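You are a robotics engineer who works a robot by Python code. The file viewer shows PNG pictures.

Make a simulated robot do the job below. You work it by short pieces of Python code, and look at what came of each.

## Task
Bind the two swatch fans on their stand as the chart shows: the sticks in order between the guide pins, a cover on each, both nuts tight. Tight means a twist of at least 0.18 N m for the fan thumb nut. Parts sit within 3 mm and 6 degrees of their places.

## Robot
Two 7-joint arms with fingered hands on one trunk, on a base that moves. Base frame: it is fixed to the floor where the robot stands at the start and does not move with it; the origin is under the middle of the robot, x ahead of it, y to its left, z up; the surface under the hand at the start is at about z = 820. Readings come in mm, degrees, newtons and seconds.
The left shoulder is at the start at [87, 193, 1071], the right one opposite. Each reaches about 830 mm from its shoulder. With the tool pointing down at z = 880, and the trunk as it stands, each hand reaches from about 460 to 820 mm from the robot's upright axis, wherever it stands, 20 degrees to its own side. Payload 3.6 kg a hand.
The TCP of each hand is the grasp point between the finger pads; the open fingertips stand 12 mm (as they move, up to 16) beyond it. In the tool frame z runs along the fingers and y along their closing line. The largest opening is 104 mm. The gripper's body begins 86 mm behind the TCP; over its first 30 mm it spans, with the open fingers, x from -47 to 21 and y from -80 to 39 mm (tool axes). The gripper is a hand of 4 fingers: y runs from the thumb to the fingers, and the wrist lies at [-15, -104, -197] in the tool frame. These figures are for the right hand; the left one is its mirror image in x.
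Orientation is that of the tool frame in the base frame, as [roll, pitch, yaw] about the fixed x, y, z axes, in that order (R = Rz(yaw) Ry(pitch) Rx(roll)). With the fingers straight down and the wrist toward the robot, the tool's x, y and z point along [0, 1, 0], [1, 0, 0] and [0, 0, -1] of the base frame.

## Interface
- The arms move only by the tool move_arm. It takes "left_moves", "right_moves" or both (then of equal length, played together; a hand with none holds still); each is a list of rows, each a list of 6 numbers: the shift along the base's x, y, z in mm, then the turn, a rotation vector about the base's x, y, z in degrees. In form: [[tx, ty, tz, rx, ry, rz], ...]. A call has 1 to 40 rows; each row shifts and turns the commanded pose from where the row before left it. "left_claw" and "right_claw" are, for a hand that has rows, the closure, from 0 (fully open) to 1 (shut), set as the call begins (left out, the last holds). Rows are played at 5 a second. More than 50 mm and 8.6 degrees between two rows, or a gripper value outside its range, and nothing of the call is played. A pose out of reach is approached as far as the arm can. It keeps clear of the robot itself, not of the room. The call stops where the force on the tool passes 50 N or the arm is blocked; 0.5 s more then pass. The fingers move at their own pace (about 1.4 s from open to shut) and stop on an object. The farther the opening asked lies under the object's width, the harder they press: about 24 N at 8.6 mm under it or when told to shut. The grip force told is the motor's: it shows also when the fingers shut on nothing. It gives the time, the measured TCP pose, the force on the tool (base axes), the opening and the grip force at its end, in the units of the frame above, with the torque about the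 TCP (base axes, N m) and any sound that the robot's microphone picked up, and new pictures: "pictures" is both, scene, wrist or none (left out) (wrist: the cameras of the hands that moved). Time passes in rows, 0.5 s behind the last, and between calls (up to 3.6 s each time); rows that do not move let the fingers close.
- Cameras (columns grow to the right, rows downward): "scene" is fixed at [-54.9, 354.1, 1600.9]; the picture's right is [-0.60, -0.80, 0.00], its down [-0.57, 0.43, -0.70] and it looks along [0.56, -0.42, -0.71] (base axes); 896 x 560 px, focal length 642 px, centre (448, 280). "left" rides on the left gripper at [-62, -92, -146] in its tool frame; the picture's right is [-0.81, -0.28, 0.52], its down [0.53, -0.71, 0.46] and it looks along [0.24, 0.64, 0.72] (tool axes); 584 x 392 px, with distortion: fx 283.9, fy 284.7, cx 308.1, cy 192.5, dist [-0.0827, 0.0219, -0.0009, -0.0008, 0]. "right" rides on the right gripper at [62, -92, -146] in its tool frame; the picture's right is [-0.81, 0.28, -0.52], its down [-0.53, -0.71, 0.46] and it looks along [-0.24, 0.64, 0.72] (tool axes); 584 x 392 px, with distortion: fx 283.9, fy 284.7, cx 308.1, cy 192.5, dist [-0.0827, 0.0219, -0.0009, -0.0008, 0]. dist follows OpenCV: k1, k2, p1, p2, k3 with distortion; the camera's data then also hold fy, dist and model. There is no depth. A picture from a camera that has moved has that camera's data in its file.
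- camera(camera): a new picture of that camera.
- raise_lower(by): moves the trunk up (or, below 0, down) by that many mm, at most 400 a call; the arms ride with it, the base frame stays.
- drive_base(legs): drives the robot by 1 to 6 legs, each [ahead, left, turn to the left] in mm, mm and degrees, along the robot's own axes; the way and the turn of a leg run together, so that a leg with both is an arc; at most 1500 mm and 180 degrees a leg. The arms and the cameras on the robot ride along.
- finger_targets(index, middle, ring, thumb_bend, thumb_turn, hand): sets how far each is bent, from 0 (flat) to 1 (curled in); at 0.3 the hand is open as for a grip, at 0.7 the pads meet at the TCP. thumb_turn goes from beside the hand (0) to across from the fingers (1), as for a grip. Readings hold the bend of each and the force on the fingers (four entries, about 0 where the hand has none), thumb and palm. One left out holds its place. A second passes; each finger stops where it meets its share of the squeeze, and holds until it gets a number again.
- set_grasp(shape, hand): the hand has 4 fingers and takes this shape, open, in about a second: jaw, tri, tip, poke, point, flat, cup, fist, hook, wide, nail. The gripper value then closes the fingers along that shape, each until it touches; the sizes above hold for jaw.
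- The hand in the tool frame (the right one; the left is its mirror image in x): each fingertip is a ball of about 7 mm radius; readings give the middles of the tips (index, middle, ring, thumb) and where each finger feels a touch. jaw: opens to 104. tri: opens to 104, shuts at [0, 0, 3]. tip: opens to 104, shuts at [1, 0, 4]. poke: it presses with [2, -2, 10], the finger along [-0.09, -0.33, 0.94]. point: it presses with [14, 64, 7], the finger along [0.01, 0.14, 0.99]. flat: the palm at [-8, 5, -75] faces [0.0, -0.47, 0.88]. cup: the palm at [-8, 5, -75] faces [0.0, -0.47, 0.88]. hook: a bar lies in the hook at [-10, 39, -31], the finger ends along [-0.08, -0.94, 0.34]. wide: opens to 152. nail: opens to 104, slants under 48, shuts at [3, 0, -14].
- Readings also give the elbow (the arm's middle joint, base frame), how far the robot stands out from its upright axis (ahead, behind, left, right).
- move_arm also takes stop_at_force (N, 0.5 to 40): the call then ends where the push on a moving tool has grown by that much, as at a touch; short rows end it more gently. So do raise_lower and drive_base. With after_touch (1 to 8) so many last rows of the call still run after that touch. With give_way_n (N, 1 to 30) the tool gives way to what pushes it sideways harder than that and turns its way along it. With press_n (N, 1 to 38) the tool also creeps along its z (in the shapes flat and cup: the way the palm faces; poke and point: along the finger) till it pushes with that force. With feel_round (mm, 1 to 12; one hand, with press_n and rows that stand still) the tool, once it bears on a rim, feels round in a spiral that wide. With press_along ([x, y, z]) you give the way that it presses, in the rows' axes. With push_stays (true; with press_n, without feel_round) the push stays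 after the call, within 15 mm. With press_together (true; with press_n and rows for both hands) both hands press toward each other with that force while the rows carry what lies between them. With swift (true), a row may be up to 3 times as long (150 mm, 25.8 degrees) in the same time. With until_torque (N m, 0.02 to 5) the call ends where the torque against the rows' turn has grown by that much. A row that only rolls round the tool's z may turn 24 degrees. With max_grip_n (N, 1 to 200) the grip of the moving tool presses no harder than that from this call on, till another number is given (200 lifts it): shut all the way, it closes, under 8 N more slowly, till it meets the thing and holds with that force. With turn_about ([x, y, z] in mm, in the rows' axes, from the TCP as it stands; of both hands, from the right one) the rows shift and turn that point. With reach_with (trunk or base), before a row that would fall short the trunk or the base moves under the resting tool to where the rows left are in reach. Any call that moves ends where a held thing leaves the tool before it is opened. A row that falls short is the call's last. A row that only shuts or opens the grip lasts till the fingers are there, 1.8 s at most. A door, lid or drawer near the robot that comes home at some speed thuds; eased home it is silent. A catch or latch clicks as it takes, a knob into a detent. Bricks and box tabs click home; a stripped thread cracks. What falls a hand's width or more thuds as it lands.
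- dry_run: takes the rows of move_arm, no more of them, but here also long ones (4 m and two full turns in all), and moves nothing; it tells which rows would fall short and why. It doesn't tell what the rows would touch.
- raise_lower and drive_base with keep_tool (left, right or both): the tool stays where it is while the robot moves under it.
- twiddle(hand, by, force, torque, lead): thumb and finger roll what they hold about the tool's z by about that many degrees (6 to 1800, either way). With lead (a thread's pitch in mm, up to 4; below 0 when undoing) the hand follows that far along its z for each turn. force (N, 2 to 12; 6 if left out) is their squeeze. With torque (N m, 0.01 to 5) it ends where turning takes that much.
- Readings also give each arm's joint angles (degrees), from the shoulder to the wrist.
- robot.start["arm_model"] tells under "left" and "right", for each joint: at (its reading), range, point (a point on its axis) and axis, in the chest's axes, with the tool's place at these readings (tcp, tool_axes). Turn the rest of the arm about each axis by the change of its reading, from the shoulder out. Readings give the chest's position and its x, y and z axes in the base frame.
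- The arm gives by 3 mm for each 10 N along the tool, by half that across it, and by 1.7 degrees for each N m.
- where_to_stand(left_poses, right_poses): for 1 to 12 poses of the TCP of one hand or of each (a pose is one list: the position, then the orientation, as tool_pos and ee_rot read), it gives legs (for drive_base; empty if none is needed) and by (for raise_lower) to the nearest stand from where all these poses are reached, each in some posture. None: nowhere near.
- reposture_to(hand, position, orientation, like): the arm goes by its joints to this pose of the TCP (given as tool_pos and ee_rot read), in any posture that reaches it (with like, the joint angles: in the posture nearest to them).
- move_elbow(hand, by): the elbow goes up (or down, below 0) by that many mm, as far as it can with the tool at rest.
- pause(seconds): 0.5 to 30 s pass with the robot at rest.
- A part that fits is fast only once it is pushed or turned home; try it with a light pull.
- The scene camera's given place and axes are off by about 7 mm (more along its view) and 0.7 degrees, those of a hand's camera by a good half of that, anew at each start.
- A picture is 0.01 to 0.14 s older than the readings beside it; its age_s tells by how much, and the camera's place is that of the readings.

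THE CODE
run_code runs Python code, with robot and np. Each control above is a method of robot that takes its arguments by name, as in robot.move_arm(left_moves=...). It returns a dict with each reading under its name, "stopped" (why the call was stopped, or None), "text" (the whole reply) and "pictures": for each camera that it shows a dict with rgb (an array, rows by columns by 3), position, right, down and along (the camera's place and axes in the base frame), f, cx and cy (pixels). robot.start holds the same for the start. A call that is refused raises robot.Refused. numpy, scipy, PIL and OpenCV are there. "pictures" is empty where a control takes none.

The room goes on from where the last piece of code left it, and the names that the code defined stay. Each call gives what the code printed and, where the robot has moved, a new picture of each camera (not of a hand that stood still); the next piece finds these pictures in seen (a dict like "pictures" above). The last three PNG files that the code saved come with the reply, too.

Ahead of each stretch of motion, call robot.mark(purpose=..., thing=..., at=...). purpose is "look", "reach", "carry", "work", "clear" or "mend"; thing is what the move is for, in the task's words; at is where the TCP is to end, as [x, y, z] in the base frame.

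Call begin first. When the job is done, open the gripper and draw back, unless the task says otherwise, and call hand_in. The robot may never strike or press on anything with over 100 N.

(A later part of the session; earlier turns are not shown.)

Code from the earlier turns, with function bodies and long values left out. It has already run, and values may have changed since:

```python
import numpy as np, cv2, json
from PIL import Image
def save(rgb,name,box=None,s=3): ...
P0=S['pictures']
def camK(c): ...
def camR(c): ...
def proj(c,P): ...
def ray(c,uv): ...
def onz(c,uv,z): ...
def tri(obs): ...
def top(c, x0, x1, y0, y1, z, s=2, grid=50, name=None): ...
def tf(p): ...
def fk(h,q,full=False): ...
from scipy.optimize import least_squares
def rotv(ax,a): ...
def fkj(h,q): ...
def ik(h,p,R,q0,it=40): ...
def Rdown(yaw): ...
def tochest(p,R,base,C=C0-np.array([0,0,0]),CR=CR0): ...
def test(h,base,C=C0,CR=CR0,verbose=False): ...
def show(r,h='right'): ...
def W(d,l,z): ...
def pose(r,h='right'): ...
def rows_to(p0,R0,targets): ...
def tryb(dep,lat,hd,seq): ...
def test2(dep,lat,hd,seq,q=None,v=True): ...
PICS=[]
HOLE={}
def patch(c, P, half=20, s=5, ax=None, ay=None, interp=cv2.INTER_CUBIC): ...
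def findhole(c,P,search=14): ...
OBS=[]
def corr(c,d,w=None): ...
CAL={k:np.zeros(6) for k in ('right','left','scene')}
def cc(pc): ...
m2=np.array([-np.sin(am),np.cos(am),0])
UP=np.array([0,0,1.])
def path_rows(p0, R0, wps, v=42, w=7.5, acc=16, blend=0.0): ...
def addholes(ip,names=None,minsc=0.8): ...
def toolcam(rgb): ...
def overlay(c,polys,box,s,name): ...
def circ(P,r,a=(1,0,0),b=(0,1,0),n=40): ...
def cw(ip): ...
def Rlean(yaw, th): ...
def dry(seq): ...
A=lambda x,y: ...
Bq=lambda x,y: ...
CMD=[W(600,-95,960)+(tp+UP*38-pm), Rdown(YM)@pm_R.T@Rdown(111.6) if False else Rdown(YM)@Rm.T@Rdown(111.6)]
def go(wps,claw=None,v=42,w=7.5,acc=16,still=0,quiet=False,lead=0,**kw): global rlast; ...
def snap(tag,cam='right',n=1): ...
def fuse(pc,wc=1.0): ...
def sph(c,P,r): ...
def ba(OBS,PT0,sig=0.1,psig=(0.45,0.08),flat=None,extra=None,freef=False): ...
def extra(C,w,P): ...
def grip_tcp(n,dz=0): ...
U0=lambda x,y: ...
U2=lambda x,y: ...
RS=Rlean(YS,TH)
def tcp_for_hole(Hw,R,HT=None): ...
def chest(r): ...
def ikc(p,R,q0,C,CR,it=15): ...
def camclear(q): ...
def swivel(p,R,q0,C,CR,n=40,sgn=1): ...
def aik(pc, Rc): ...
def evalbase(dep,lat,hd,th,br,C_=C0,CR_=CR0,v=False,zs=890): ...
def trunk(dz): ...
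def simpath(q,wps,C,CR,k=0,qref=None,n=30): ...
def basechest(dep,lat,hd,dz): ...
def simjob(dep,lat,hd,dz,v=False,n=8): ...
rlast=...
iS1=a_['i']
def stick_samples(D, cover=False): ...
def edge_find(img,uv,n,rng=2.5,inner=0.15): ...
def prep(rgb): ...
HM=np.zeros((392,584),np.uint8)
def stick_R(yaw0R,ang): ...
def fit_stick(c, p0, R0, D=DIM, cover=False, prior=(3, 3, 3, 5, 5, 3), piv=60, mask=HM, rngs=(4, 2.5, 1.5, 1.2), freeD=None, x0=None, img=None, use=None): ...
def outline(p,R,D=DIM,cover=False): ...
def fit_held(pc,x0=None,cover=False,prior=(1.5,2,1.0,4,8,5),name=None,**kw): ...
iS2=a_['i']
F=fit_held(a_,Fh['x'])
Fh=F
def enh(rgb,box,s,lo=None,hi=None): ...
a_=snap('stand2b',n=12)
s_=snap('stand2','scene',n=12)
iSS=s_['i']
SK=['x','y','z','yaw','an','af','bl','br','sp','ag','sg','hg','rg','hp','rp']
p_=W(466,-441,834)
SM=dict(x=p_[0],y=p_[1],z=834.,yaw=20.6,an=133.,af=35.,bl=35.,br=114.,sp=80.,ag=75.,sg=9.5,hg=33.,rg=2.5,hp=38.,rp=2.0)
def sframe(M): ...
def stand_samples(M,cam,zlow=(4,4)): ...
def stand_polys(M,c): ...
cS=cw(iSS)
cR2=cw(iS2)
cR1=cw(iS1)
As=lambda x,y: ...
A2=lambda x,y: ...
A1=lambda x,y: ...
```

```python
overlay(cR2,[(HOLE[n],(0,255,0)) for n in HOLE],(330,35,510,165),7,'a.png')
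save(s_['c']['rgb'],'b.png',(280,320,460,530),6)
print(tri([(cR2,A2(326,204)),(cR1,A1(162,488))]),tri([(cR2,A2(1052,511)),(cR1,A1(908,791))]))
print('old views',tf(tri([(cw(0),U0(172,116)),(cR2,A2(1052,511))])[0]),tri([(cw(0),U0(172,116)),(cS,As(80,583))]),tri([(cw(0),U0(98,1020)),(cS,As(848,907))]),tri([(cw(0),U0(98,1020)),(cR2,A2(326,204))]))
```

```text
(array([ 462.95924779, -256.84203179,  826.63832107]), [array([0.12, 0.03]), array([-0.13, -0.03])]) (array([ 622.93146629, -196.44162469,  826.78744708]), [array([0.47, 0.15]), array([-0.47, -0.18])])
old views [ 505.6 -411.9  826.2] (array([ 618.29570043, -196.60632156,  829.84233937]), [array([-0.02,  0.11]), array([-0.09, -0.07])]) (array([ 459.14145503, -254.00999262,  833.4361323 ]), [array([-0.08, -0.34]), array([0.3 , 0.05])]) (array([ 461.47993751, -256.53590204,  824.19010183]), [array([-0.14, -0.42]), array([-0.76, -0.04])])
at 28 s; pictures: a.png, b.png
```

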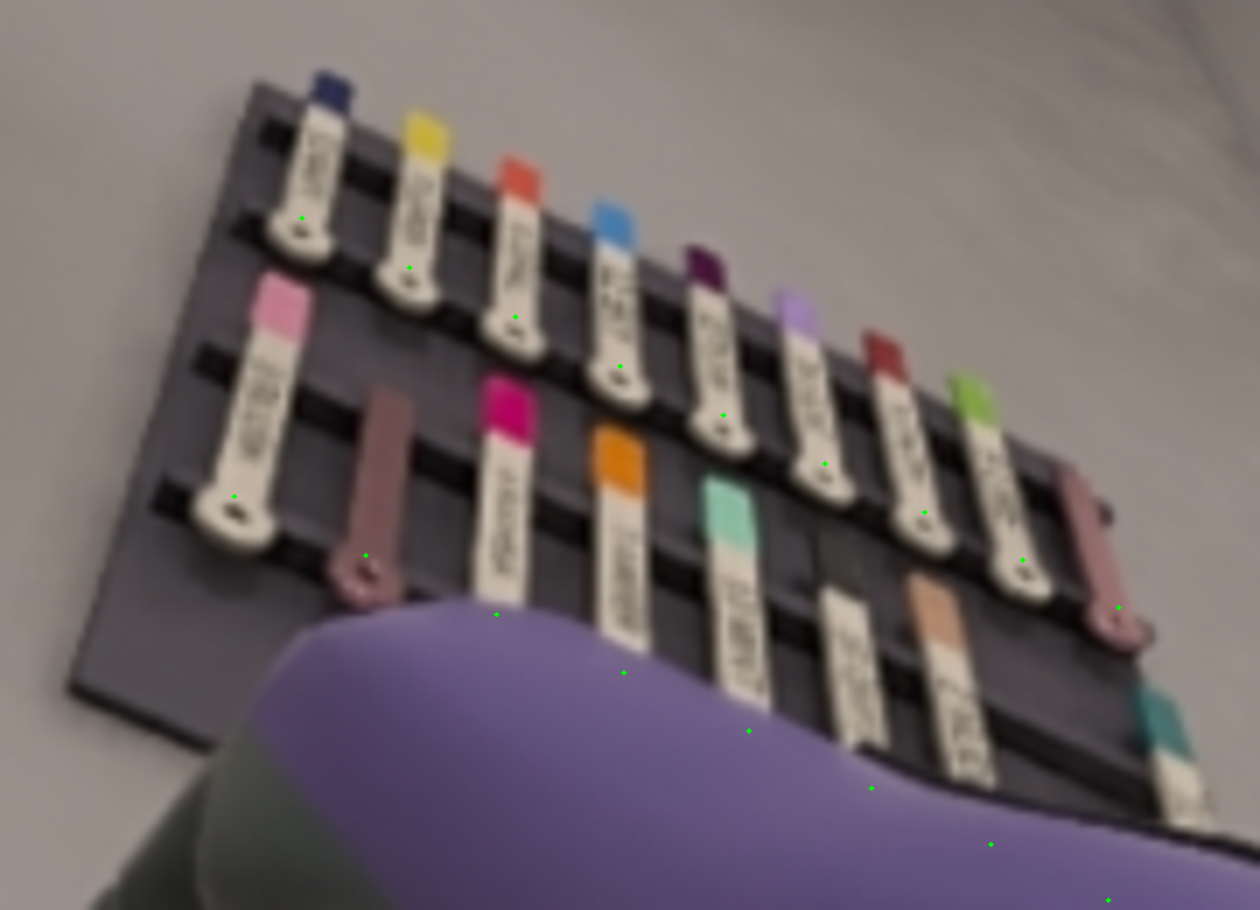

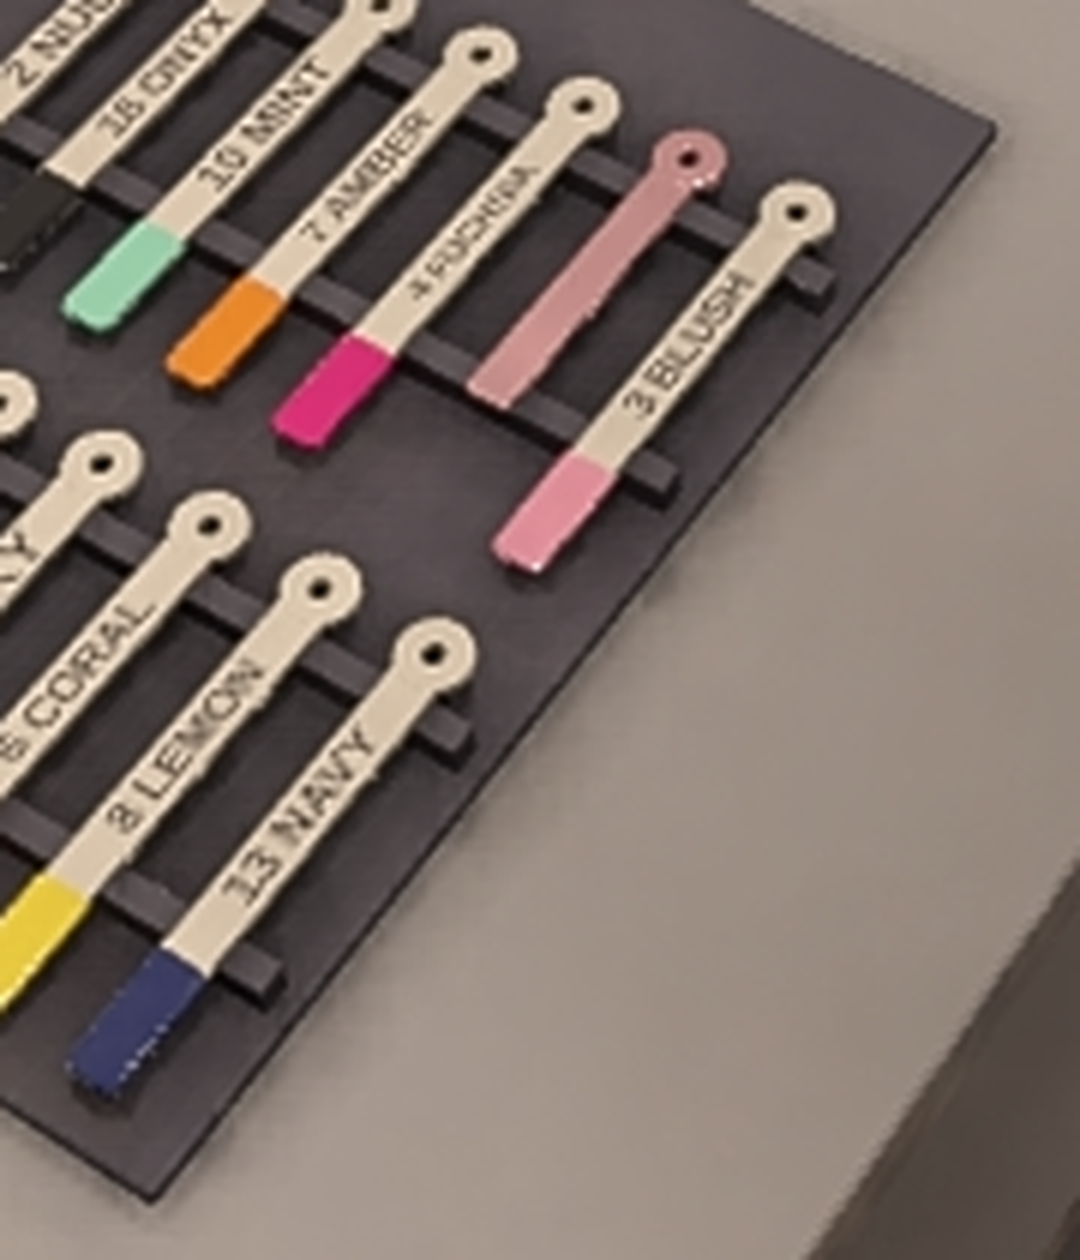

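```python
def findspot(c,uv,r=2.5,sign=-1):
    g=c['rgb'][...,0].astype(float); q=np.array(uv,float)
    for _ in range(6):
        x0,y0=int(round(q[0])),int(round(q[1])); J,I=np.meshgrid(np.arange(x0-5,x0+6),np.arange(y0-5,y0+6)); v=g[I,J]; d=np.hypot(J-q[0],I-q[1])
        bg=np.percentile(v[d<r+.7],75); w=np.clip(sign*(v-bg),0,None)**1.5*np.clip(r+.5-d,0,1); q=np.array([(w*J).sum(),(w*I).sum()])/w.sum()
    return q
for ip in (iS2,iS1):
    c=cw(ip)
    for n in ['13','8','6','12','15','14','5','9','3','cR']:
        u=proj(c,HOLE[n]-UP*4.5)
        if HM[int(u[1]),int(u[0])]: continue
        uv=findspot(c,u,1.8); OBS.append((ip,n,uv,0.25)); print(ip,n,np.round(uv-proj(c,HOLE[n]),2))
addholes(iSS,['cL','9','5','14','15','12','6','8','13','16','10','7','4','cR','3'],0.7)
PT=dict(HOLE)
for nm,ob in [('nl',[(iSS,As(848,907)),(iS2,A2(326,204)),(iS1,A1(162,488)),(0,U0(98,1020))]),('fl',[(iSS,As(80,583)),(iS2,A2(1052,511)),(iS1,A1(908,791)),(0,U0(172,116))]),
  ('cap0',[(iSS,As(653,596)),(iS2,(232+(1138-700)/14-.5,268+118/14-.5)),(iS1,A1(387,700)),(0,U0(328,648)),(2,U2(395,880))]),('cap1',[(iSS,As(695,545)),(iS2,(232+(995-700)/14-.5,268+460/14-.5)),(iS1,A1(338,817)),(0,U0(420,665)),(2,U2(505,918))])]:
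    PT[nm]=tri([(cw(i),u) for i,u in ob])[0]
    for i,u in ob: OBS.append((i,nm,np.array(u),0.5))
for ex in (None,extra):
    B2=ba(OBS,PT,flat=list(HOLE),extra=ex)
    print(B2['cost'],{k:np.round(v,2) for k,v in B2['cal'].items()},np.round(B2['calsd'][0],2),[tf(B2['P'][k]) for k in ('1','3','nl','fl','cap0')],np.round(B2['fun'][-7:],1))
    for ip,w in B2['w'].items(): print(ip,PICS[ip]['tag'],PICS[ip]['cam'],np.round(w,2))
```

```text
17 13 [-0.29  2.07]
17 8 [-0.16  2.28]
17 6 [-1.61  4.93]
17 12 [-1.48  3.54]
17 15 [-2.96  5.64]
17 14 [-3.68  4.94]
17 5 [-4.05  4.82]
17 3 [0.19 2.35]
16 13 [-3.53  4.58]
16 8 [-3.5   4.19]
16 6 [-3.68  4.53]
16 12 [-4.18  3.48]
16 3 [1.33 1.82]
[('16', 0.86, [0.05, 0.01]), ('10', 0.84, [0.07, -0.06]), ('7', 0.86, [0.03, -0.02]), ('4', 0.85, [0.04, -0.06]), ('cR', 0.85, [-0.0, -0.01]), ('3', 0.85, [-0.03, 0.0]), ('cL', 0.8, [0.01, -0.03]), ('9', 0.86, [-0.0, -0.04]), ('5', 0.86, [-0.0, -0.01]), ('14', 0.85, [0.03, -0.04]), ('15', 0.85, [-0.02, -0.0]), ('12', 0.85, [0.06, -0.04]), ('6', 0.85, [0.1, -0.02]), ('8', 0.85, [-0.01, -0.04]), ('13', 0.85, [-0.03, -0.09])]
221.33080993472356 {'right': array([-1.81, -0.65, -7.59, -0.02, -0.08,  0.56]), 'left': array([ 5.37,  3.45, -8.48,  0.24,  0.16, -0.03]), 'scene': array([-0.23,  6.56, 20.57,  0.1 ,  0.42,  0.79])} [0.79 1.05 1.19 0.07 0.07 0.08] [array([ 659.4, -117.7,  839.4]), array([ 436.3, -121.5,  839.4]), array([ 335.3, -407.1,  826.4]), array([ 506.6, -409.6,  827.9]), array([ 393.1, -433.4,  859.1])] [-0.3 -0.2 -1.1 -0.2 -1.   0.   0.3]
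0 start right [-0.14  0.31  0.51  0.01  0.08 -0.11]
1 start left [ 0.11  0.19  0.09  0.04 -0.05 -0.02]
2 turned right [ 0.28  0.17 -0.25  0.09  0.06 -0.02]
3 turned left [-0.15 -0.21 -0.09 -0.02  0.01  0.02]
4 approach1 right [-0.15 -0.59  0.37  0.07  0.07 -0.04]
5 turned scene [-0.01  0.01 -0.02 -0.    0.    0.  ]
6 above1 right [-0.29 -0.23  0.55  0.03  0.    0.03]
7 pre1 right [-0.04 -0.2  -0.55  0.01  0.01  0.  ]
8 touch1 right [ 0.38  0.96 -0.04  0.04  0.01  0.  ]
9 touch1 scene [ 0.01  0.02 -0.04 -0.01  0.    0.01]
10 touch1 left [-0.01 -0.1  -0.06 -0.03  0.03  0.01]
11 at1 right [-0.28  0.09 -0.32 -0.01  0.05  0.03]
13 lift1 right [ 0.41 -0.03 -0.37 -0.13  0.02  0.14]
16 stand1 right [ 0.14 -0.33  0.19  0.78  0.04 -0.32]
17 stand2 right [-0.21  0.15  0.05  0.59 -0.37  0.12]
20 stand2 scene [-0.01 -0.02  0.02  0.01  0.   -0.  ]
226.57650113179292 {'right': array([-0.72, -0.99, -8.01, -0.03, -0.12,  0.57]), 'left': array([ 5.32,  2.38, -8.95,  0.23,  0.15, -0.02]), 'scene': array([-0.12,  5.46, 20.61,  0.08,  0.42,  0.79])} [0.48 0.5  0.71 0.07 0.07 0.08] [array([ 659.8, -118.5,  840.3]), array([ 436.7, -122.4,  840.4]), array([ 335.9, -407.4,  828.2]), array([ 506.5, -410. ,  829.6]), array([ 393.5, -433.7,  860.8])] [ 1.9 -0.   1.2 -0.5  0.8 -0.4 -0.8]
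0 start right [ 0.01  0.47  0.33  0.02  0.07 -0.11]
1 start left [ 0.17  0.22  0.1   0.05 -0.06 -0.01]
2 turned right [ 0.36  0.18 -0.34  0.09  0.07 -0.02]
3 turned left [-0.16 -0.27 -0.11 -0.02  0.02  0.02]
4 approach1 right [-0.08 -0.66  0.25  0.06  0.08 -0.04]
5 turned scene [-0.01  0.   -0.01  0.    0.    0.  ]
6 above1 right [-0.22 -0.33  0.43  0.03  0.    0.03]
7 pre1 right [-0.05 -0.1  -0.46  0.01  0.01  0.01]
8 touch1 right [ 0.28  1.23  0.09 -0.01 -0.02 -0.  ]
9 touch1 scene [ 0.01  0.02 -0.03 -0.01  0.    0.01]
10 touch1 left [-0.03 -0.1  -0.05 -0.03  0.03 -0.  ]
11 at1 right [-0.29  0.17 -0.26 -0.01  0.05  0.03]
13 lift1 right [ 0.39  0.05 -0.3  -0.13  0.02  0.14]
16 stand1 right [-0.03 -0.59  0.25  0.7   0.07 -0.32]
17 stand2 right [-0.32  0.04  0.07  0.51 -0.3   0.12]
20 stand2 scene [-0.01 -0.02  0.01  0.    0.    0.  ]
at 28 s; pictures: none, as the robot has not moved
```

```python
OBS=[o for o in OBS if not(o[0] in (iS1,iS2) and o[1] in HOLE)]
for ip in (iS2,iS1):
    c=cw(ip)
    for n in ['13','8','6','12','15','14','5','9','3','cR']:
        u=proj(c,HOLE[n])
        if HM[int(u[1]),int(u[0])]: continue
        uv,sc=findhole(c,HOLE[n]-m2*7,8); print(ip,n,round(sc,2),np.round(uv-u,2),end=' | ')
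        if sc>0.6: OBS.append((ip,n,uv,0.3))
print()
for ex in (None,extra):
    B2=ba(OBS,PT,flat=list(HOLE),extra=ex)
    print(B2['cost'],{k:np.round(v,2) for k,v in B2['cal'].items()},np.round(B2['calsd'][0],2),[tf(B2['P'][k]) for k in ('1','3','nl','fl','cap0')],np.round(B2['fun'][-7:],1))
    for ip,w in B2['w'].items(): print(ip,PICS[ip]['tag'],PICS[ip]['cam'],np.round(w,2))
```

```text
17 13 0.77 [-0.23  2.04] | 17 8 0.77 [-0.01  2.04] | 17 6 0.77 [-0.    2.21] | 17 12 0.77 [-0.22  1.88] | 17 15 0.76 [-0.17  2.28] | 17 14 0.76 [-0.15  2.02] | 17 5 0.75 [-0.11  1.91] | 17 9 0.75 [0.38 1.96] | 17 3 0.81 [0.26 2.38] | 17 cR 0.63 [0.02 2.64] | 16 13 0.8 [0.89 1.4 ] | 16 8 0.79 [0.95 1.33] | 16 6 0.79 [1.04 1.53] | 16 12 0.79 [1.14 1.44] | 16 3 0.83 [1.35 1.81] | 
50.5588675222661 {'right': array([ 1.79, -1.28, -3.96,  0.14,  0.13,  0.3 ]), 'left': array([ 4.6 ,  0.3 , -5.94,  0.2 ,  0.04, -0.2 ]), 'scene': array([-3.2 ,  4.48, 20.19,  0.14,  0.27,  0.68])} [0.69 0.99 1.07 0.06 0.06 0.07] [array([ 662.6, -120.6,  837.4]), array([ 438.9, -123.9,  837.4]), array([ 336.5, -408. ,  828.4]), array([ 505.2, -410.7,  828.6]), array([ 393.8, -433.7,  861.1])] [-0.1  0.2 -0.2 -0.2 -0.1  0.   0.5]
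0 start right [-0.1   0.14  0.11 -0.    0.06 -0.06]
1 start left [ 0.2   0.28  0.01  0.05 -0.04 -0.01]
2 turned right [-0.17 -0.03 -0.03  0.02 -0.02  0.03]
3 turned left [-0.09 -0.31 -0.04 -0.01  0.01  0.01]
4 approach1 right [-0.25 -0.41  0.28  0.03  0.02 -0.02]
5 turned scene [ 0.08 -0.02  0.    0.    0.01 -0.  ]
6 above1 right [-0.26  0.09  0.14  0.    0.    0.04]
7 pre1 right [ 0.05 -0.26 -0.33  0.   -0.02 -0.02]
8 touch1 right [ 0.46  0.9   0.08  0.05 -0.01 -0.01]
9 touch1 scene [-0.03  0.02 -0.03 -0.01 -0.    0.01]
10 touch1 left [-0.05 -0.13 -0.   -0.03  0.02 -0.  ]
11 at1 right [-0.21  0.02 -0.16 -0.01  0.03  0.02]
13 lift1 right [ 0.6  -0.13 -0.06 -0.14 -0.    0.11]
16 stand1 right [-0.14  0.19 -0.32 -0.04  0.01  0.  ]
17 stand2 right [ 0.08 -0.16  0.34  0.11  0.02 -0.09]
20 stand2 scene [-0.05  0.02  0.   -0.   -0.    0.  ]
55.04079657382585 {'right': array([ 2.01, -1.37, -5.11,  0.12,  0.14,  0.34]), 'left': array([ 4.57,  0.19, -7.  ,  0.21,  0.04, -0.17]), 'scene': array([-2.48,  4.01, 19.84,  0.13,  0.29,  0.71])} [0.39 0.48 0.67 0.06 0.06 0.07] [array([ 662. , -120.5,  838.5]), array([ 438.4, -124. ,  838.5]), array([ 336.3, -408.4,  829.1]), array([ 505.1, -410.9,  829.4]), array([ 393.6, -434.1,  861.8])] [-0.4  0.3  1.8  0.2  1.1  0.4  1.5]
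0 start right [ 0.03  0.07  0.11 -0.03  0.04 -0.07]
1 start left [ 0.23  0.25  0.02  0.05 -0.04 -0.  ]
2 turned right [-0.01 -0.08 -0.09  0.01 -0.03  0.02]
3 turned left [-0.12 -0.31 -0.05 -0.02  0.02  0.01]
4 approach1 right [-0.18 -0.51  0.24  0.02  0.02 -0.03]
5 turned scene [ 0.06 -0.02  0.    0.    0.    0.  ]
6 above1 right [-0.21 -0.04  0.13 -0.01  0.    0.03]
7 pre1 right [ 0.01 -0.17 -0.32  0.   -0.01 -0.02]
8 touch1 right [ 0.49  1.04  0.12  0.03  0.01 -0.  ]
9 touch1 scene [-0.01  0.02 -0.03 -0.01  0.    0.01]
10 touch1 left [-0.05 -0.12  0.   -0.03  0.03 -0.01]
11 at1 right [-0.24  0.1  -0.15 -0.    0.04  0.01]
13 lift1 right [ 0.56 -0.05 -0.06 -0.14  0.    0.11]
16 stand1 right [-0.35  0.23 -0.29 -0.04  0.04  0.02]
17 stand2 right [-0.06 -0.14  0.37  0.11  0.04 -0.06]
20 stand2 scene [-0.05  0.01  0.    0.   -0.    0.  ]
at 28 s; pictures: none, as the robot has not moved
```

```python
B=B2; CAL.update(B['cal']); HOLE.update({n:B['P'][n] for n in HOLE})
cS=cw(iSS); cS0=dict(cS); cS0['rgb']=P0['scene']['rgb']
p_=tri([(cS,(485+(928-630)/18-.5,198+268/18-.5)),(cw(iS2),(325+483/14-.5,305+282/14-.5))])[0]; print(tf(p_))
d=B['P']['fl']-B['P']['nl']; SM.update(x=p_[0],y=p_[1],z=829.2,yaw=np.degrees(np.arctan2(d[1],d[0])),hp=p_[2]-829.2,hg=35,an=134,af=35,bl=35,br=115,ag=76)
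def held_mask(F,base=HM):
    m=base.copy(); c=toolcam(None)
    q=np.array([[-11,11,0],[10,11,0],[10,9,0],[118,9,0],[118,-9,0],[10,-9,0],[10,-11,0],[-11,-11,0]],float)
    for dz in (0,-3): cv2.fillPoly(m,[np.round(proj(c,F['p']+(q+[0,0,dz])@F['R'].T)).astype(np.int32)],1)
    return m
def fit_stand(views,M,free,rngs=(4,2.5,1.5,1.2),wprior=(0.5,0.08),mprior=None):
    # views: dict(c, mask, use(tag)->bool, wp, w0)
    M=dict(M); x=np.r_[[M[k] for k in free],np.concatenate([v.get('w0',np.zeros(6)) for v in views])]; nf=len(free); Z6=np.zeros(6)
    for v in views:
        if 'img' not in v: v['img']=prep(v['c']['rgb'])
    def mod(x): m=dict(M); m.update(dict(zip(free,x[:nf]))); return m
    for rng in rngs:
        meas=[]
        for k,v in enumerate(views):
            c=corr(v['c'],Z6,x[nf+6*k:nf+6*k+6]); P,N,Tg,T=stand_samples(mod(x),c['position'],v.get('zlow',(4,4))); uv=proj(c,P)
            tg=proj(c,P+.2*Tg)-uv; n=np.c_[tg[:,1],-tg[:,0]]; n/=np.linalg.norm(n,axis=1)[:,None]+1e-9; n*=np.sign(((proj(c,P+.2*N)-uv)*n).sum(1))[:,None]
            H,Wd=v['img'].shape[:2]; ok=(uv[:,0]>5)&(uv[:,0]<Wd-6)&(uv[:,1]>5)&(uv[:,1]<H-6)
            if v.get('mask') is not None:
                ui=np.clip(np.round(uv).astype(int),0,[Wd-1,H-1]); ok&=v['mask'][ui[:,1],ui[:,0]]==0
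            ok&=np.array([v['use'](t) for t in T]); edge=np.isin(T,['left','right','near','far'])
            off=np.full(len(P),np.nan); st=np.zeros(len(P))
            for sel,rr in ((ok&edge,rng),(ok&~edge,min(rng,2.0))):
                if sel.any(): off[sel],st[sel]=edge_find(v['img'],uv[sel],n[sel],rr,inner=0.05)
            ok&=~np.isnan(off); meas.append((ok,(uv+n*np.nan_to_num(off)[:,None])[ok],n[ok],(np.clip(st/12,.3,1)*np.where(edge,.5,1)/.25)[ok],T[ok],P))
        def f(x):
            out=[];pri=[]
            for k,v in enumerate(views):
                w=x[nf+6*k:nf+6*k+6]; c=corr(v['c'],Z6,w); ok,tgt,n,wt,T,P=meas[k]
                if nf: P=stand_samples(mod(x),c['position'],v.get('zlow',(4,4)))[0]
                out.append(((proj(c,P[ok])-tgt)*n).sum(1)*wt); wp=v.get('wp',wprior); pri.append(w/np.r_[[wp[0]]*3,[wp[1]]*3])
            pri.append((x[:nf]-np.array([M[k] for k in free]))/np.array([(mprior or {}).get(k,5.) for k in free]) if nf else [])
            return np.concatenate(out+pri)
        s=least_squares(f,x,loss='cauchy',f_scale=1.5); x=s.x
    i=0; rep=[]
    for k,v in enumerate(views):
        ok,tgt,n,wt,T,P=meas[k]; r=s.fun[i:i+len(T)]/wt; i+=len(T)
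        rep.append({str(t):(int((T==t).sum()),round(float(np.median(r[T==t])),2)) for t in np.unique(T)}); v['w']=x[nf+6*k:nf+6*k+6]; v['cf']=corr(v['c'],Z6,v['w']); v['tgt']=tgt
    return mod(x),rep,np.sqrt(np.diag(np.linalg.pinv(s.jac.T@s.jac)))
F2=fit_held(PICS[iS2],Fh['x']); F1=fit_held(PICS[iS1],Fh['x']+np.array([0,.5,0,-2,0,0]))
mS=np.zeros((560,896),np.uint8); cv2.fillPoly(mS,[np.array([(485,170),(540,170),(540,216),(563,224),(560,235),(522,231),(505,218),(487,216)],np.int32)],1)
mS0=np.zeros((560,896),np.uint8); cv2.fillPoly(mS0,[np.array([(505,175),(700,175),(700,300),(565,300)],np.int32)],1)
m0=np.zeros((392,584),np.uint8); cv2.fillPoly(m0,[np.array([(252,340),(275,296),(302,278),(312,250),(330,215),(584,100),(584,392),(470,392),(410,268),(345,316),(318,324),(310,345),(268,362)],np.int32)],1)
edges=('left','right','near','far')
VS=[dict(c=cw(iS2),mask=held_mask(F2),use=lambda t:t in edges or t[-2:-1]=='0' or t in('post0','tip0')),
    dict(c=cw(iS1),mask=held_mask(F1),use=lambda t:t in edges or t[-2:-1]=='0'),
    dict(c=cS,mask=mS,use=lambda t:t in edges,wp=(1.5,.08)),
    dict(c=cw(0),mask=m0,use=lambda t:t in edges),dict(c=cw(2),mask=m0,use=lambda t:t in edges)]
SM2,rep,sd=fit_stand(VS,SM,[k for k in SK if k!='sp'])
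print({k:round(float(v),2) for k,v in SM2.items()}); print(np.round(sd[:14],2))
for v,r_ in zip(VS,rep): print(np.round(v['w'],2),r_)
overlay(VS[0]['cf'],stand_polys(SM2,VS[0]['cf']),(190,230,400,392),6.5,'a.png')
c_=dict(VS[2]['cf']); i1=overlay(c_,stand_polys(SM2,c_),(470,190,600,275),10,None); c_['rgb']=P0['scene']['rgb']; i2=overlay(c_,stand_polys(SM2,c_),(470,190,600,235),10,None); Image.fromarray(np.vstack([i1,i2])).save('b.png')
```

```text
[ 470.  -444.7  871. ]
{'x': 600.76, 'y': -239.29, 'z': 829.91, 'yaw': 20.92, 'an': 136.09, 'af': 33.88, 'bl': 33.34, 'br': 115.46, 'sp': 80.0, 'ag': 77.08, 'sg': 9.95, 'hg': 30.5, 'rg': 2.44, 'hp': 39.31, 'rp': 2.38}
[0.51 0.5  0.66 0.08 0.44 0.38 0.22 0.44 0.35 0.08 0.81 0.03 0.84 0.06]
[-0.17  0.36 -0.21  0.01  0.07 -0.05] {'cap00': (11, -0.13), 'cap01': (10, 0.22), 'far': (25, 0.04), 'left': (37, -0.0), 'near': (26, 0.0), 'pin00': (20, -0.01), 'pin01': (20, -0.14), 'post0': (14, -0.03), 'tip0': (11, -0.0)}
[-0.04 -0.06 -0.08 -0.03  0.07 -0.17] {'cap00': (11, 0.4), 'cap01': (11, -0.07), 'far': (6, -0.29), 'left': (60, 0.07), 'near': (22, 0.01), 'pin00': (18, 0.16), 'pin01': (20, -0.03)}
[-0.55  0.02  0.53 -0.03  0.01  0.01] {'far': (23, 0.07), 'left': (60, 0.0), 'near': (60, 0.01), 'right': (40, -0.01)}
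[ 0.05 -0.2   0.13 -0.06 -0.01  0.05] {'far': (56, -0.09), 'left': (60, 0.01), 'near': (11, 0.15)}
[ 0.24 -0.06  0.09 -0.02 -0.05  0.05] {'far': (35, 0.01), 'left': (21, -0.05), 'right': (32, -0.19)}
at 28 s; pictures: a.png, b.png
```

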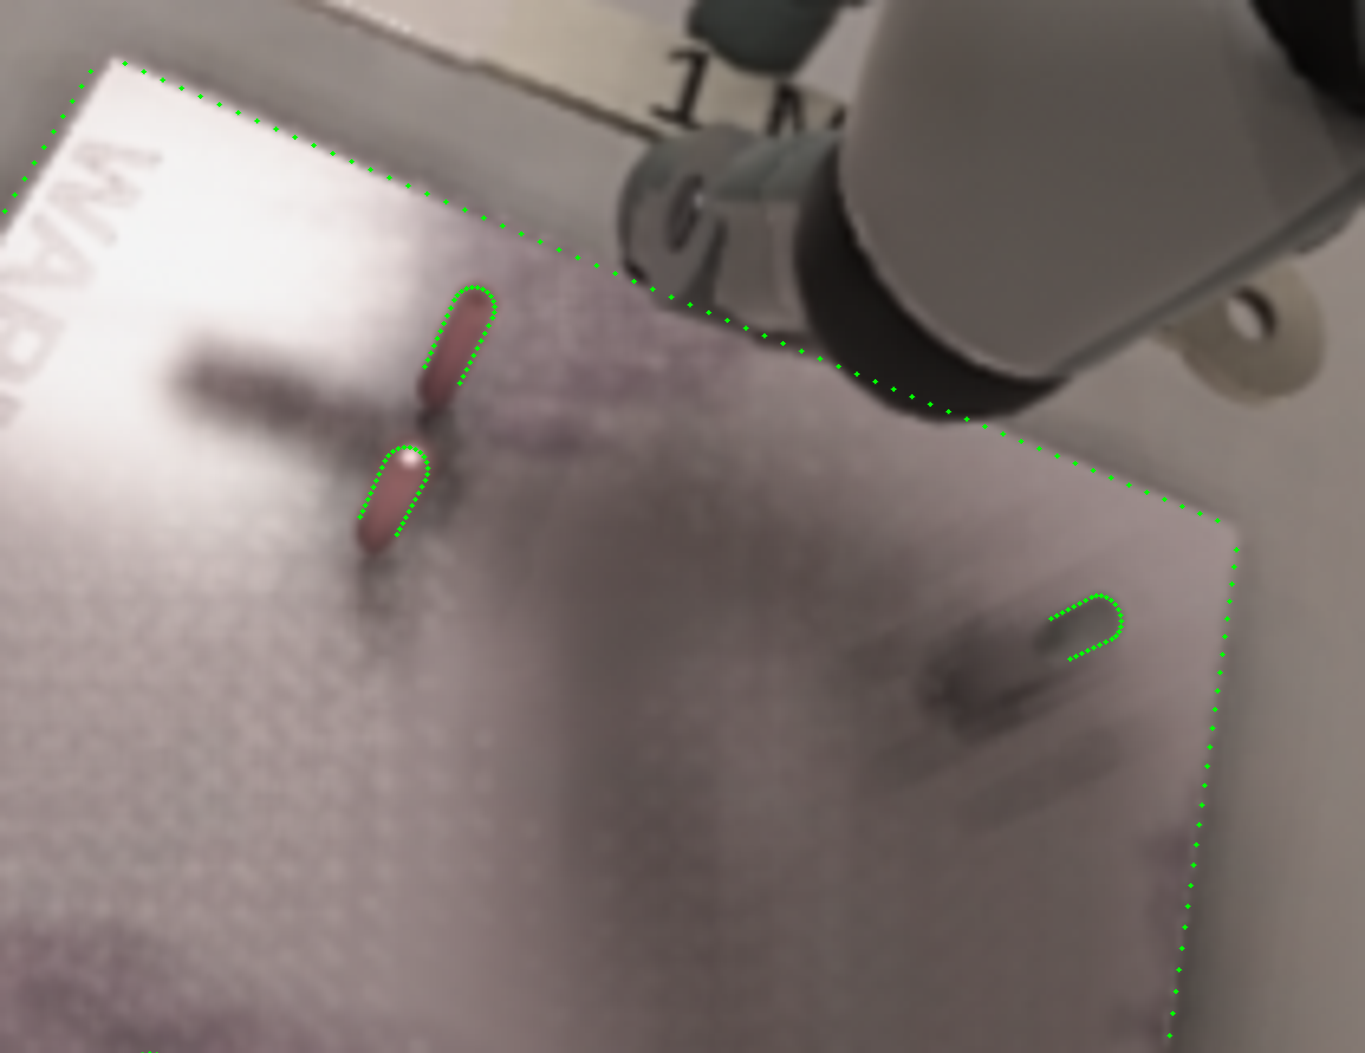

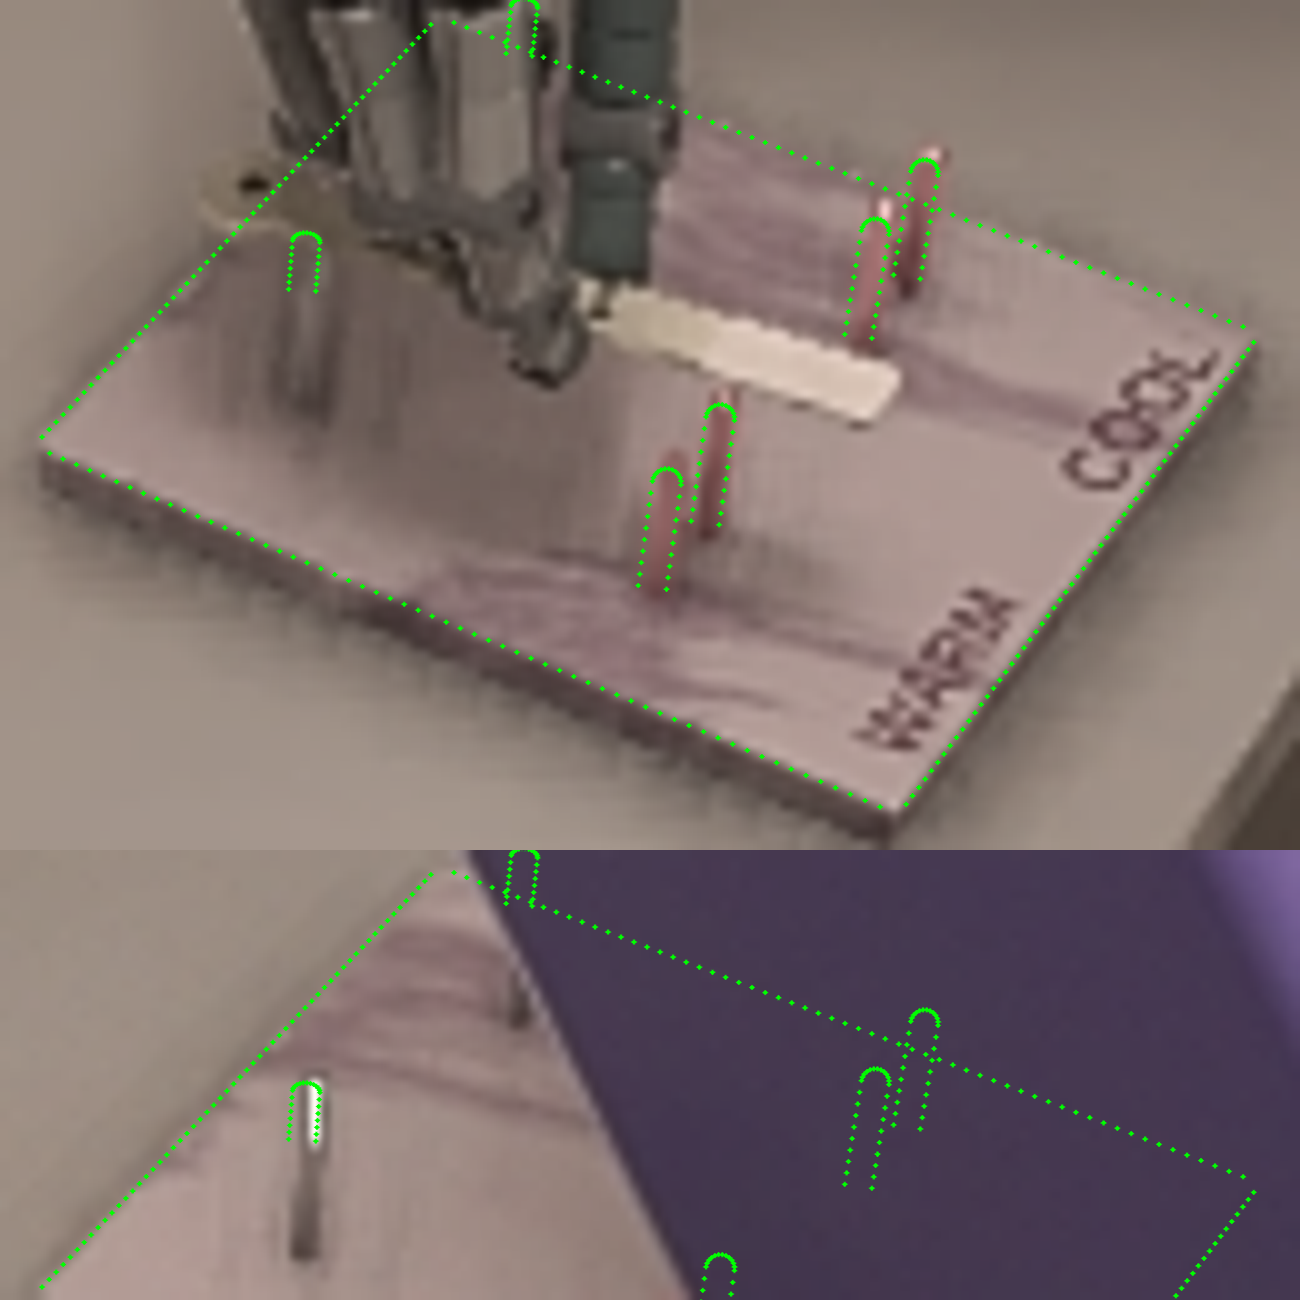

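```python
def stand_samples(M,cam,zlow=(4,4)):
    O,s1,s2=sframe(M); P=[];N=[];T=[]
    for t in np.linspace(.02,.98,60):
        a=-M['an']+t*(M['an']+M['af']); b=-M['br']+t*(M['br']+M['bl'])
        P+=[O+a*s1+M['bl']*s2,O+a*s1-M['br']*s2,O-M['an']*s1+b*s2,O+M['af']*s1+b*s2]; N+=[s2,-s2,-s1,s1]; T+=['left','right','near','far']
    Tg=[np.cross(UP,n) for n in N]; far=np.linalg.norm(cam-O)>800
    rg=M['rg'] if not far else 2.6; rp=M['rp'] if not far else 2.5
    for f in (0,1):
        for k,s in enumerate((1,-1)):
            b=O-M['ag']*s1+(s*M['sg']-f*M['sp'])*s2; top_=b+UP*(M['hg']-2.5)
            v=top_-cam; v/=np.linalg.norm(v); n=np.cross(v,UP); n/=np.linalg.norm(n); u=np.cross(n,v)
            for t in np.linspace(0,1,10):
                for sg in (1,-1): P.append(b+UP*(zlow[f]+t*(M['hg']-2.5-zlow[f]))+sg*rg*n); N.append(sg*n); Tg.append(UP); T.append('pin%d%d'%(f,k))
            for t in np.radians(np.arange(15,166,15)):
                d=np.cos(t)*n+np.sin(t)*u; P.append(top_+rg*d); N.append(d); Tg.append(np.cross(v,d)); T.append('cap%d%d'%(f,k))
        b=O-f*M['sp']*s2; top_=b+UP*(M['hp']-2.3); v=top_-cam; v/=np.linalg.norm(v); n=np.cross(v,UP); n/=np.linalg.norm(n); u=np.cross(n,v)
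        for t in np.linspace(0,10,8):
            for sg in (1,-1): P.append(top_-UP*t+sg*rp*n); N.append(sg*n); Tg.append(UP); T.append('post%d'%f)
        for t in np.linspace(1,16,10):
            for sg in (1,-1): P.append(b+UP*t+sg*rp*n); N.append(sg*n); Tg.append(UP); T.append('shank%d'%f)
        for t in np.radians(np.arange(15,166,15)):
            d=np.cos(t)*n+np.sin(t)*u; P.append(top_+rp*d); N.append(d); Tg.append(np.cross(v,d)); T.append('tip%d'%f)
    return np.array(P),np.array(N),np.array(Tg),np.array(T)
SM3=dict(SM2); O,s1,s2=sframe(SM2); O=O-1.3*s2-1.0*s1; SM3.update(x=O[0],y=O[1],bl=34.7,br=114.5,af=34.8,an=134.,hg=33.5,hp=43.5,ag=76)
pinT=lambda t:t[:3] in('pin','cap')
VS=[dict(c=cw(iS2),mask=held_mask(F2),use=lambda t:t in edges or (pinT(t) and t[-2]=='0') or t in('post0','tip0')),
    dict(c=cw(iS1),mask=held_mask(F1),use=lambda t:t in edges or (pinT(t) and t[-2]=='0')),
    dict(c=cS,mask=mS,use=lambda t:t in edges or pinT(t),wp=(1.5,.08)),
    dict(c=cS0,mask=mS0,use=lambda t:t in edges or t in ('shank0',),wp=(1.5,.08)),
    dict(c=cw(0),mask=m0,use=lambda t:t in edges),dict(c=cw(2),mask=m0,use=lambda t:t in edges)]
SM2,rep,sd=fit_stand(VS,SM3,SK,rngs=(2.5,1.5,1.2,1.0))
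print({k:round(float(v),2) for k,v in SM2.items()}); print(np.round(sd[:15],2))
for v,r_ in zip(VS,rep): print(np.round(v['w'],2),r_)
overlay(VS[0]['cf'],stand_polys(SM2,VS[0]['cf']),(110,230,400,392),4.8,'a.png')
c_=dict(VS[2]['cf']); i1=overlay(c_,stand_polys(SM2,c_),(470,190,600,275),10,None); c_=VS[3]['cf']; i2=overlay(c_,stand_polys(SM2,c_),(470,190,600,235),10,None); Image.fromarray(np.vstack([i1,i2])).save('b.png')
```

```text
{'x': 598.38, 'y': -240.51, 'z': 831.52, 'yaw': 20.71, 'an': 134.91, 'af': 34.22, 'bl': 35.0, 'br': 113.36, 'sp': 78.49, 'ag': 76.62, 'sg': 9.69, 'hg': 32.86, 'rg': 2.38, 'hp': 42.15, 'rp': 2.47}
[0.67 0.73 0.87 0.07 0.4  0.22 0.13 0.41 0.36 0.29 0.07 0.24 0.03 0.51 0.07]
[ 0.47 -4.69 -0.32  1.33  0.81  0.04] {'cap00': (11, -0.13), 'cap01': (8, 0.87), 'far': (25, 0.04), 'left': (38, 0.08), 'near': (46, -0.2), 'pin00': (20, -0.06), 'pin01': (20, -0.16), 'post0': (14, -0.06), 'tip0': (11, 0.01)}
[ 0.3   1.04  0.55 -0.02  0.62 -0.27] {'cap00': (11, 0.2), 'cap01': (10, 0.04), 'far': (6, -0.17), 'left': (60, 0.04), 'near': (22, 0.05), 'pin00': (20, 0.41), 'pin01': (20, 0.02)}
[-0.38 -0.48 -0.08 -0.02  0.01 -0.05] {'cap00': (11, 0.06), 'cap10': (11, -0.04), 'cap11': (11, 0.1), 'far': (23, 0.01), 'left': (60, 0.02), 'near': (60, -0.04), 'pin00': (20, 0.1), 'pin01': (14, 0.16), 'pin10': (14, 0.18), 'pin11': (20, 0.31), 'right': (40, -0.03)}
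[-0.62 -0.48 -0.02 -0.02  0.   -0.02] {'far': (57, -0.08), 'left': (53, -0.0), 'shank0': (20, 0.0)}
[-0.35 -0.06 -0.04 -0.01  0.09 -0.02] {'far': (57, -0.08), 'left': (60, 0.02), 'near': (11, 0.17)}
[-0.2  -0.08 -0.05 -0.01  0.05 -0.03] {'far': (35, -0.05), 'left': (21, -0.02), 'right': (33, -0.1)}
at 28 s; pictures: a.png, b.png
```

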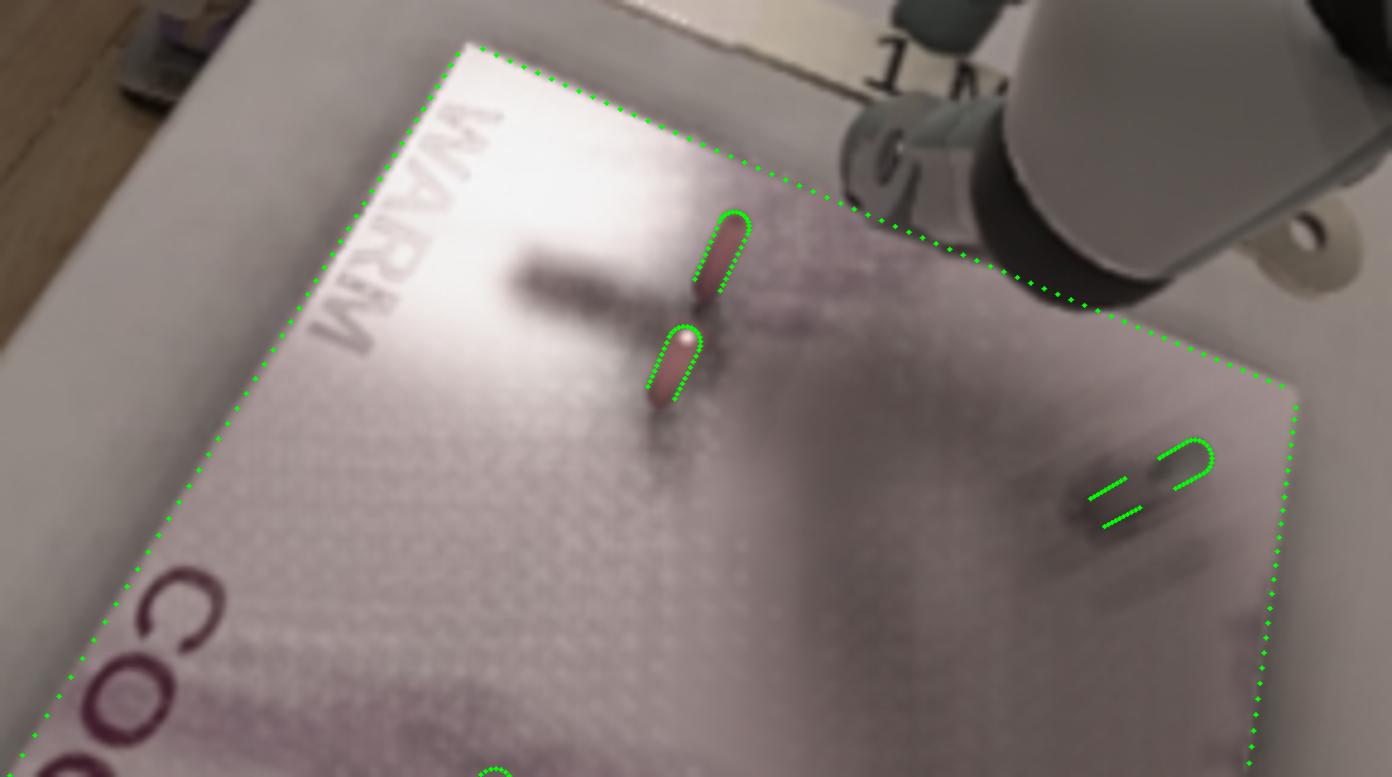

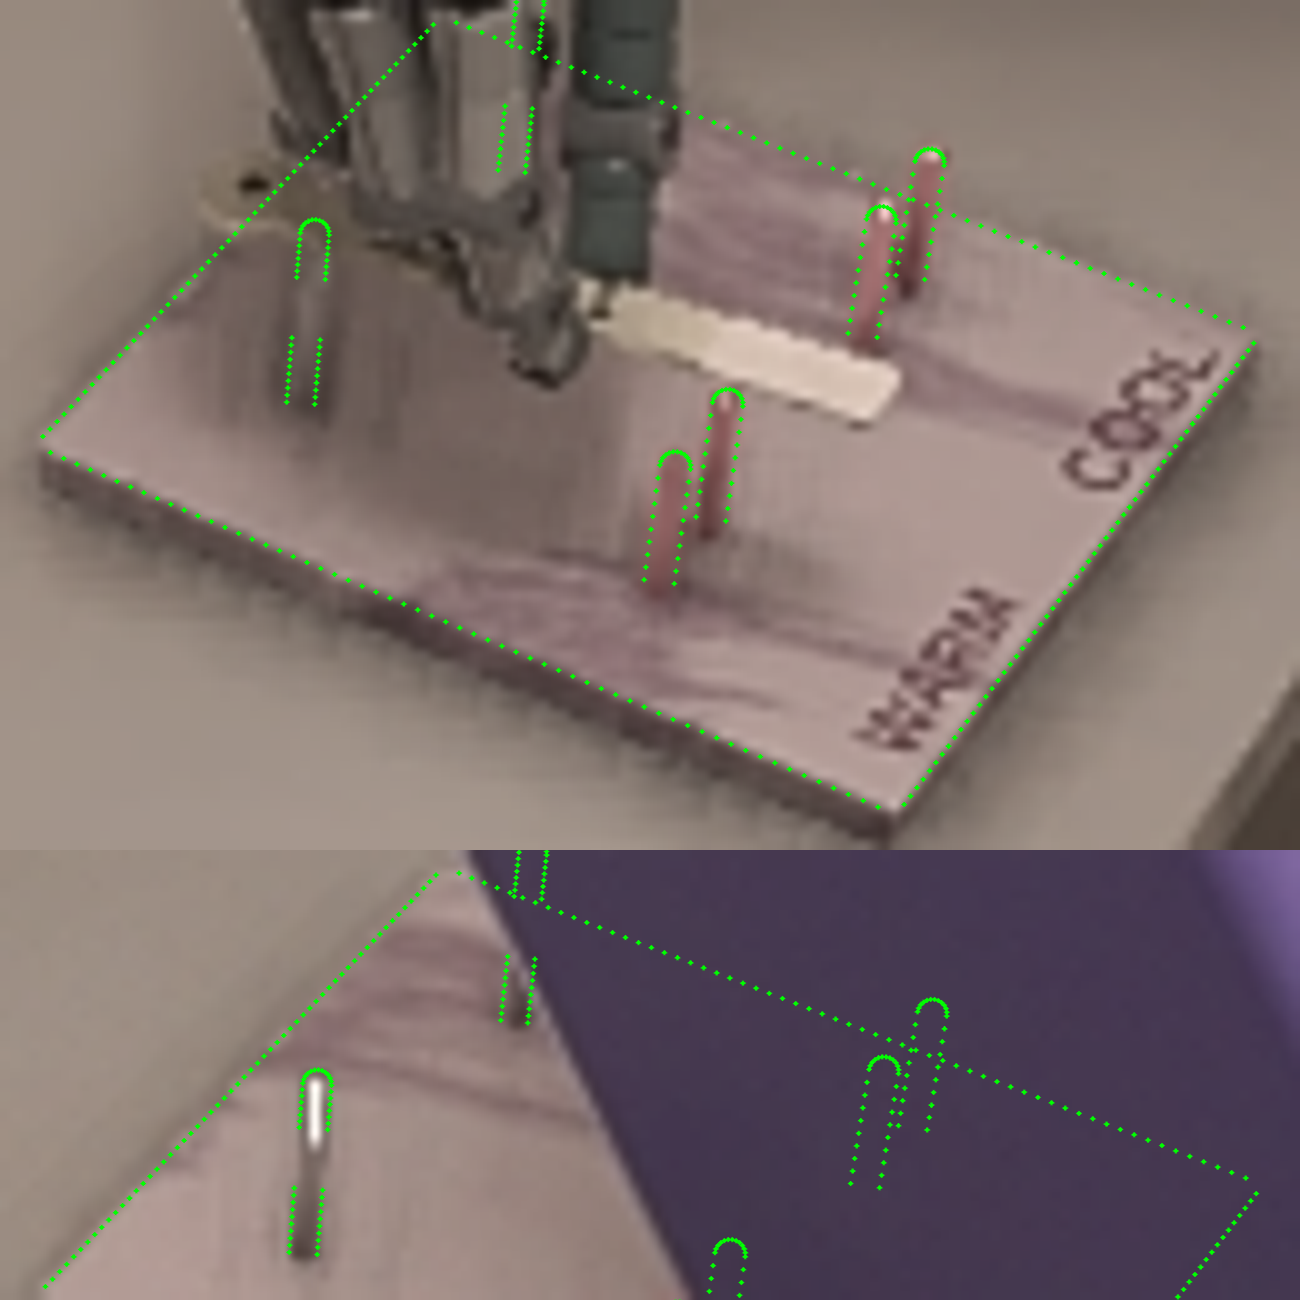

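```python
ims=[]
for c in (cw(iS2),cw(iS1),cS):
    im,_,_=patch(c,W(420,-485,829.3),(100,88),2.6); im=np.ascontiguousarray(im)
    for d in (336,505): cv2.line(im,(0,int((520-d)*2.6)),(im.shape[1],int((520-d)*2.6)),(0,255,0),1)
    ims.append(im)
Image.fromarray(np.hstack(ims)).save('a.png')
Image.fromarray(enh(PICS[iS2]['c']['rgb'],(100,230,240,392),7)).save('b.png')
```

```text
at 28 s; pictures: a.png, b.png
```

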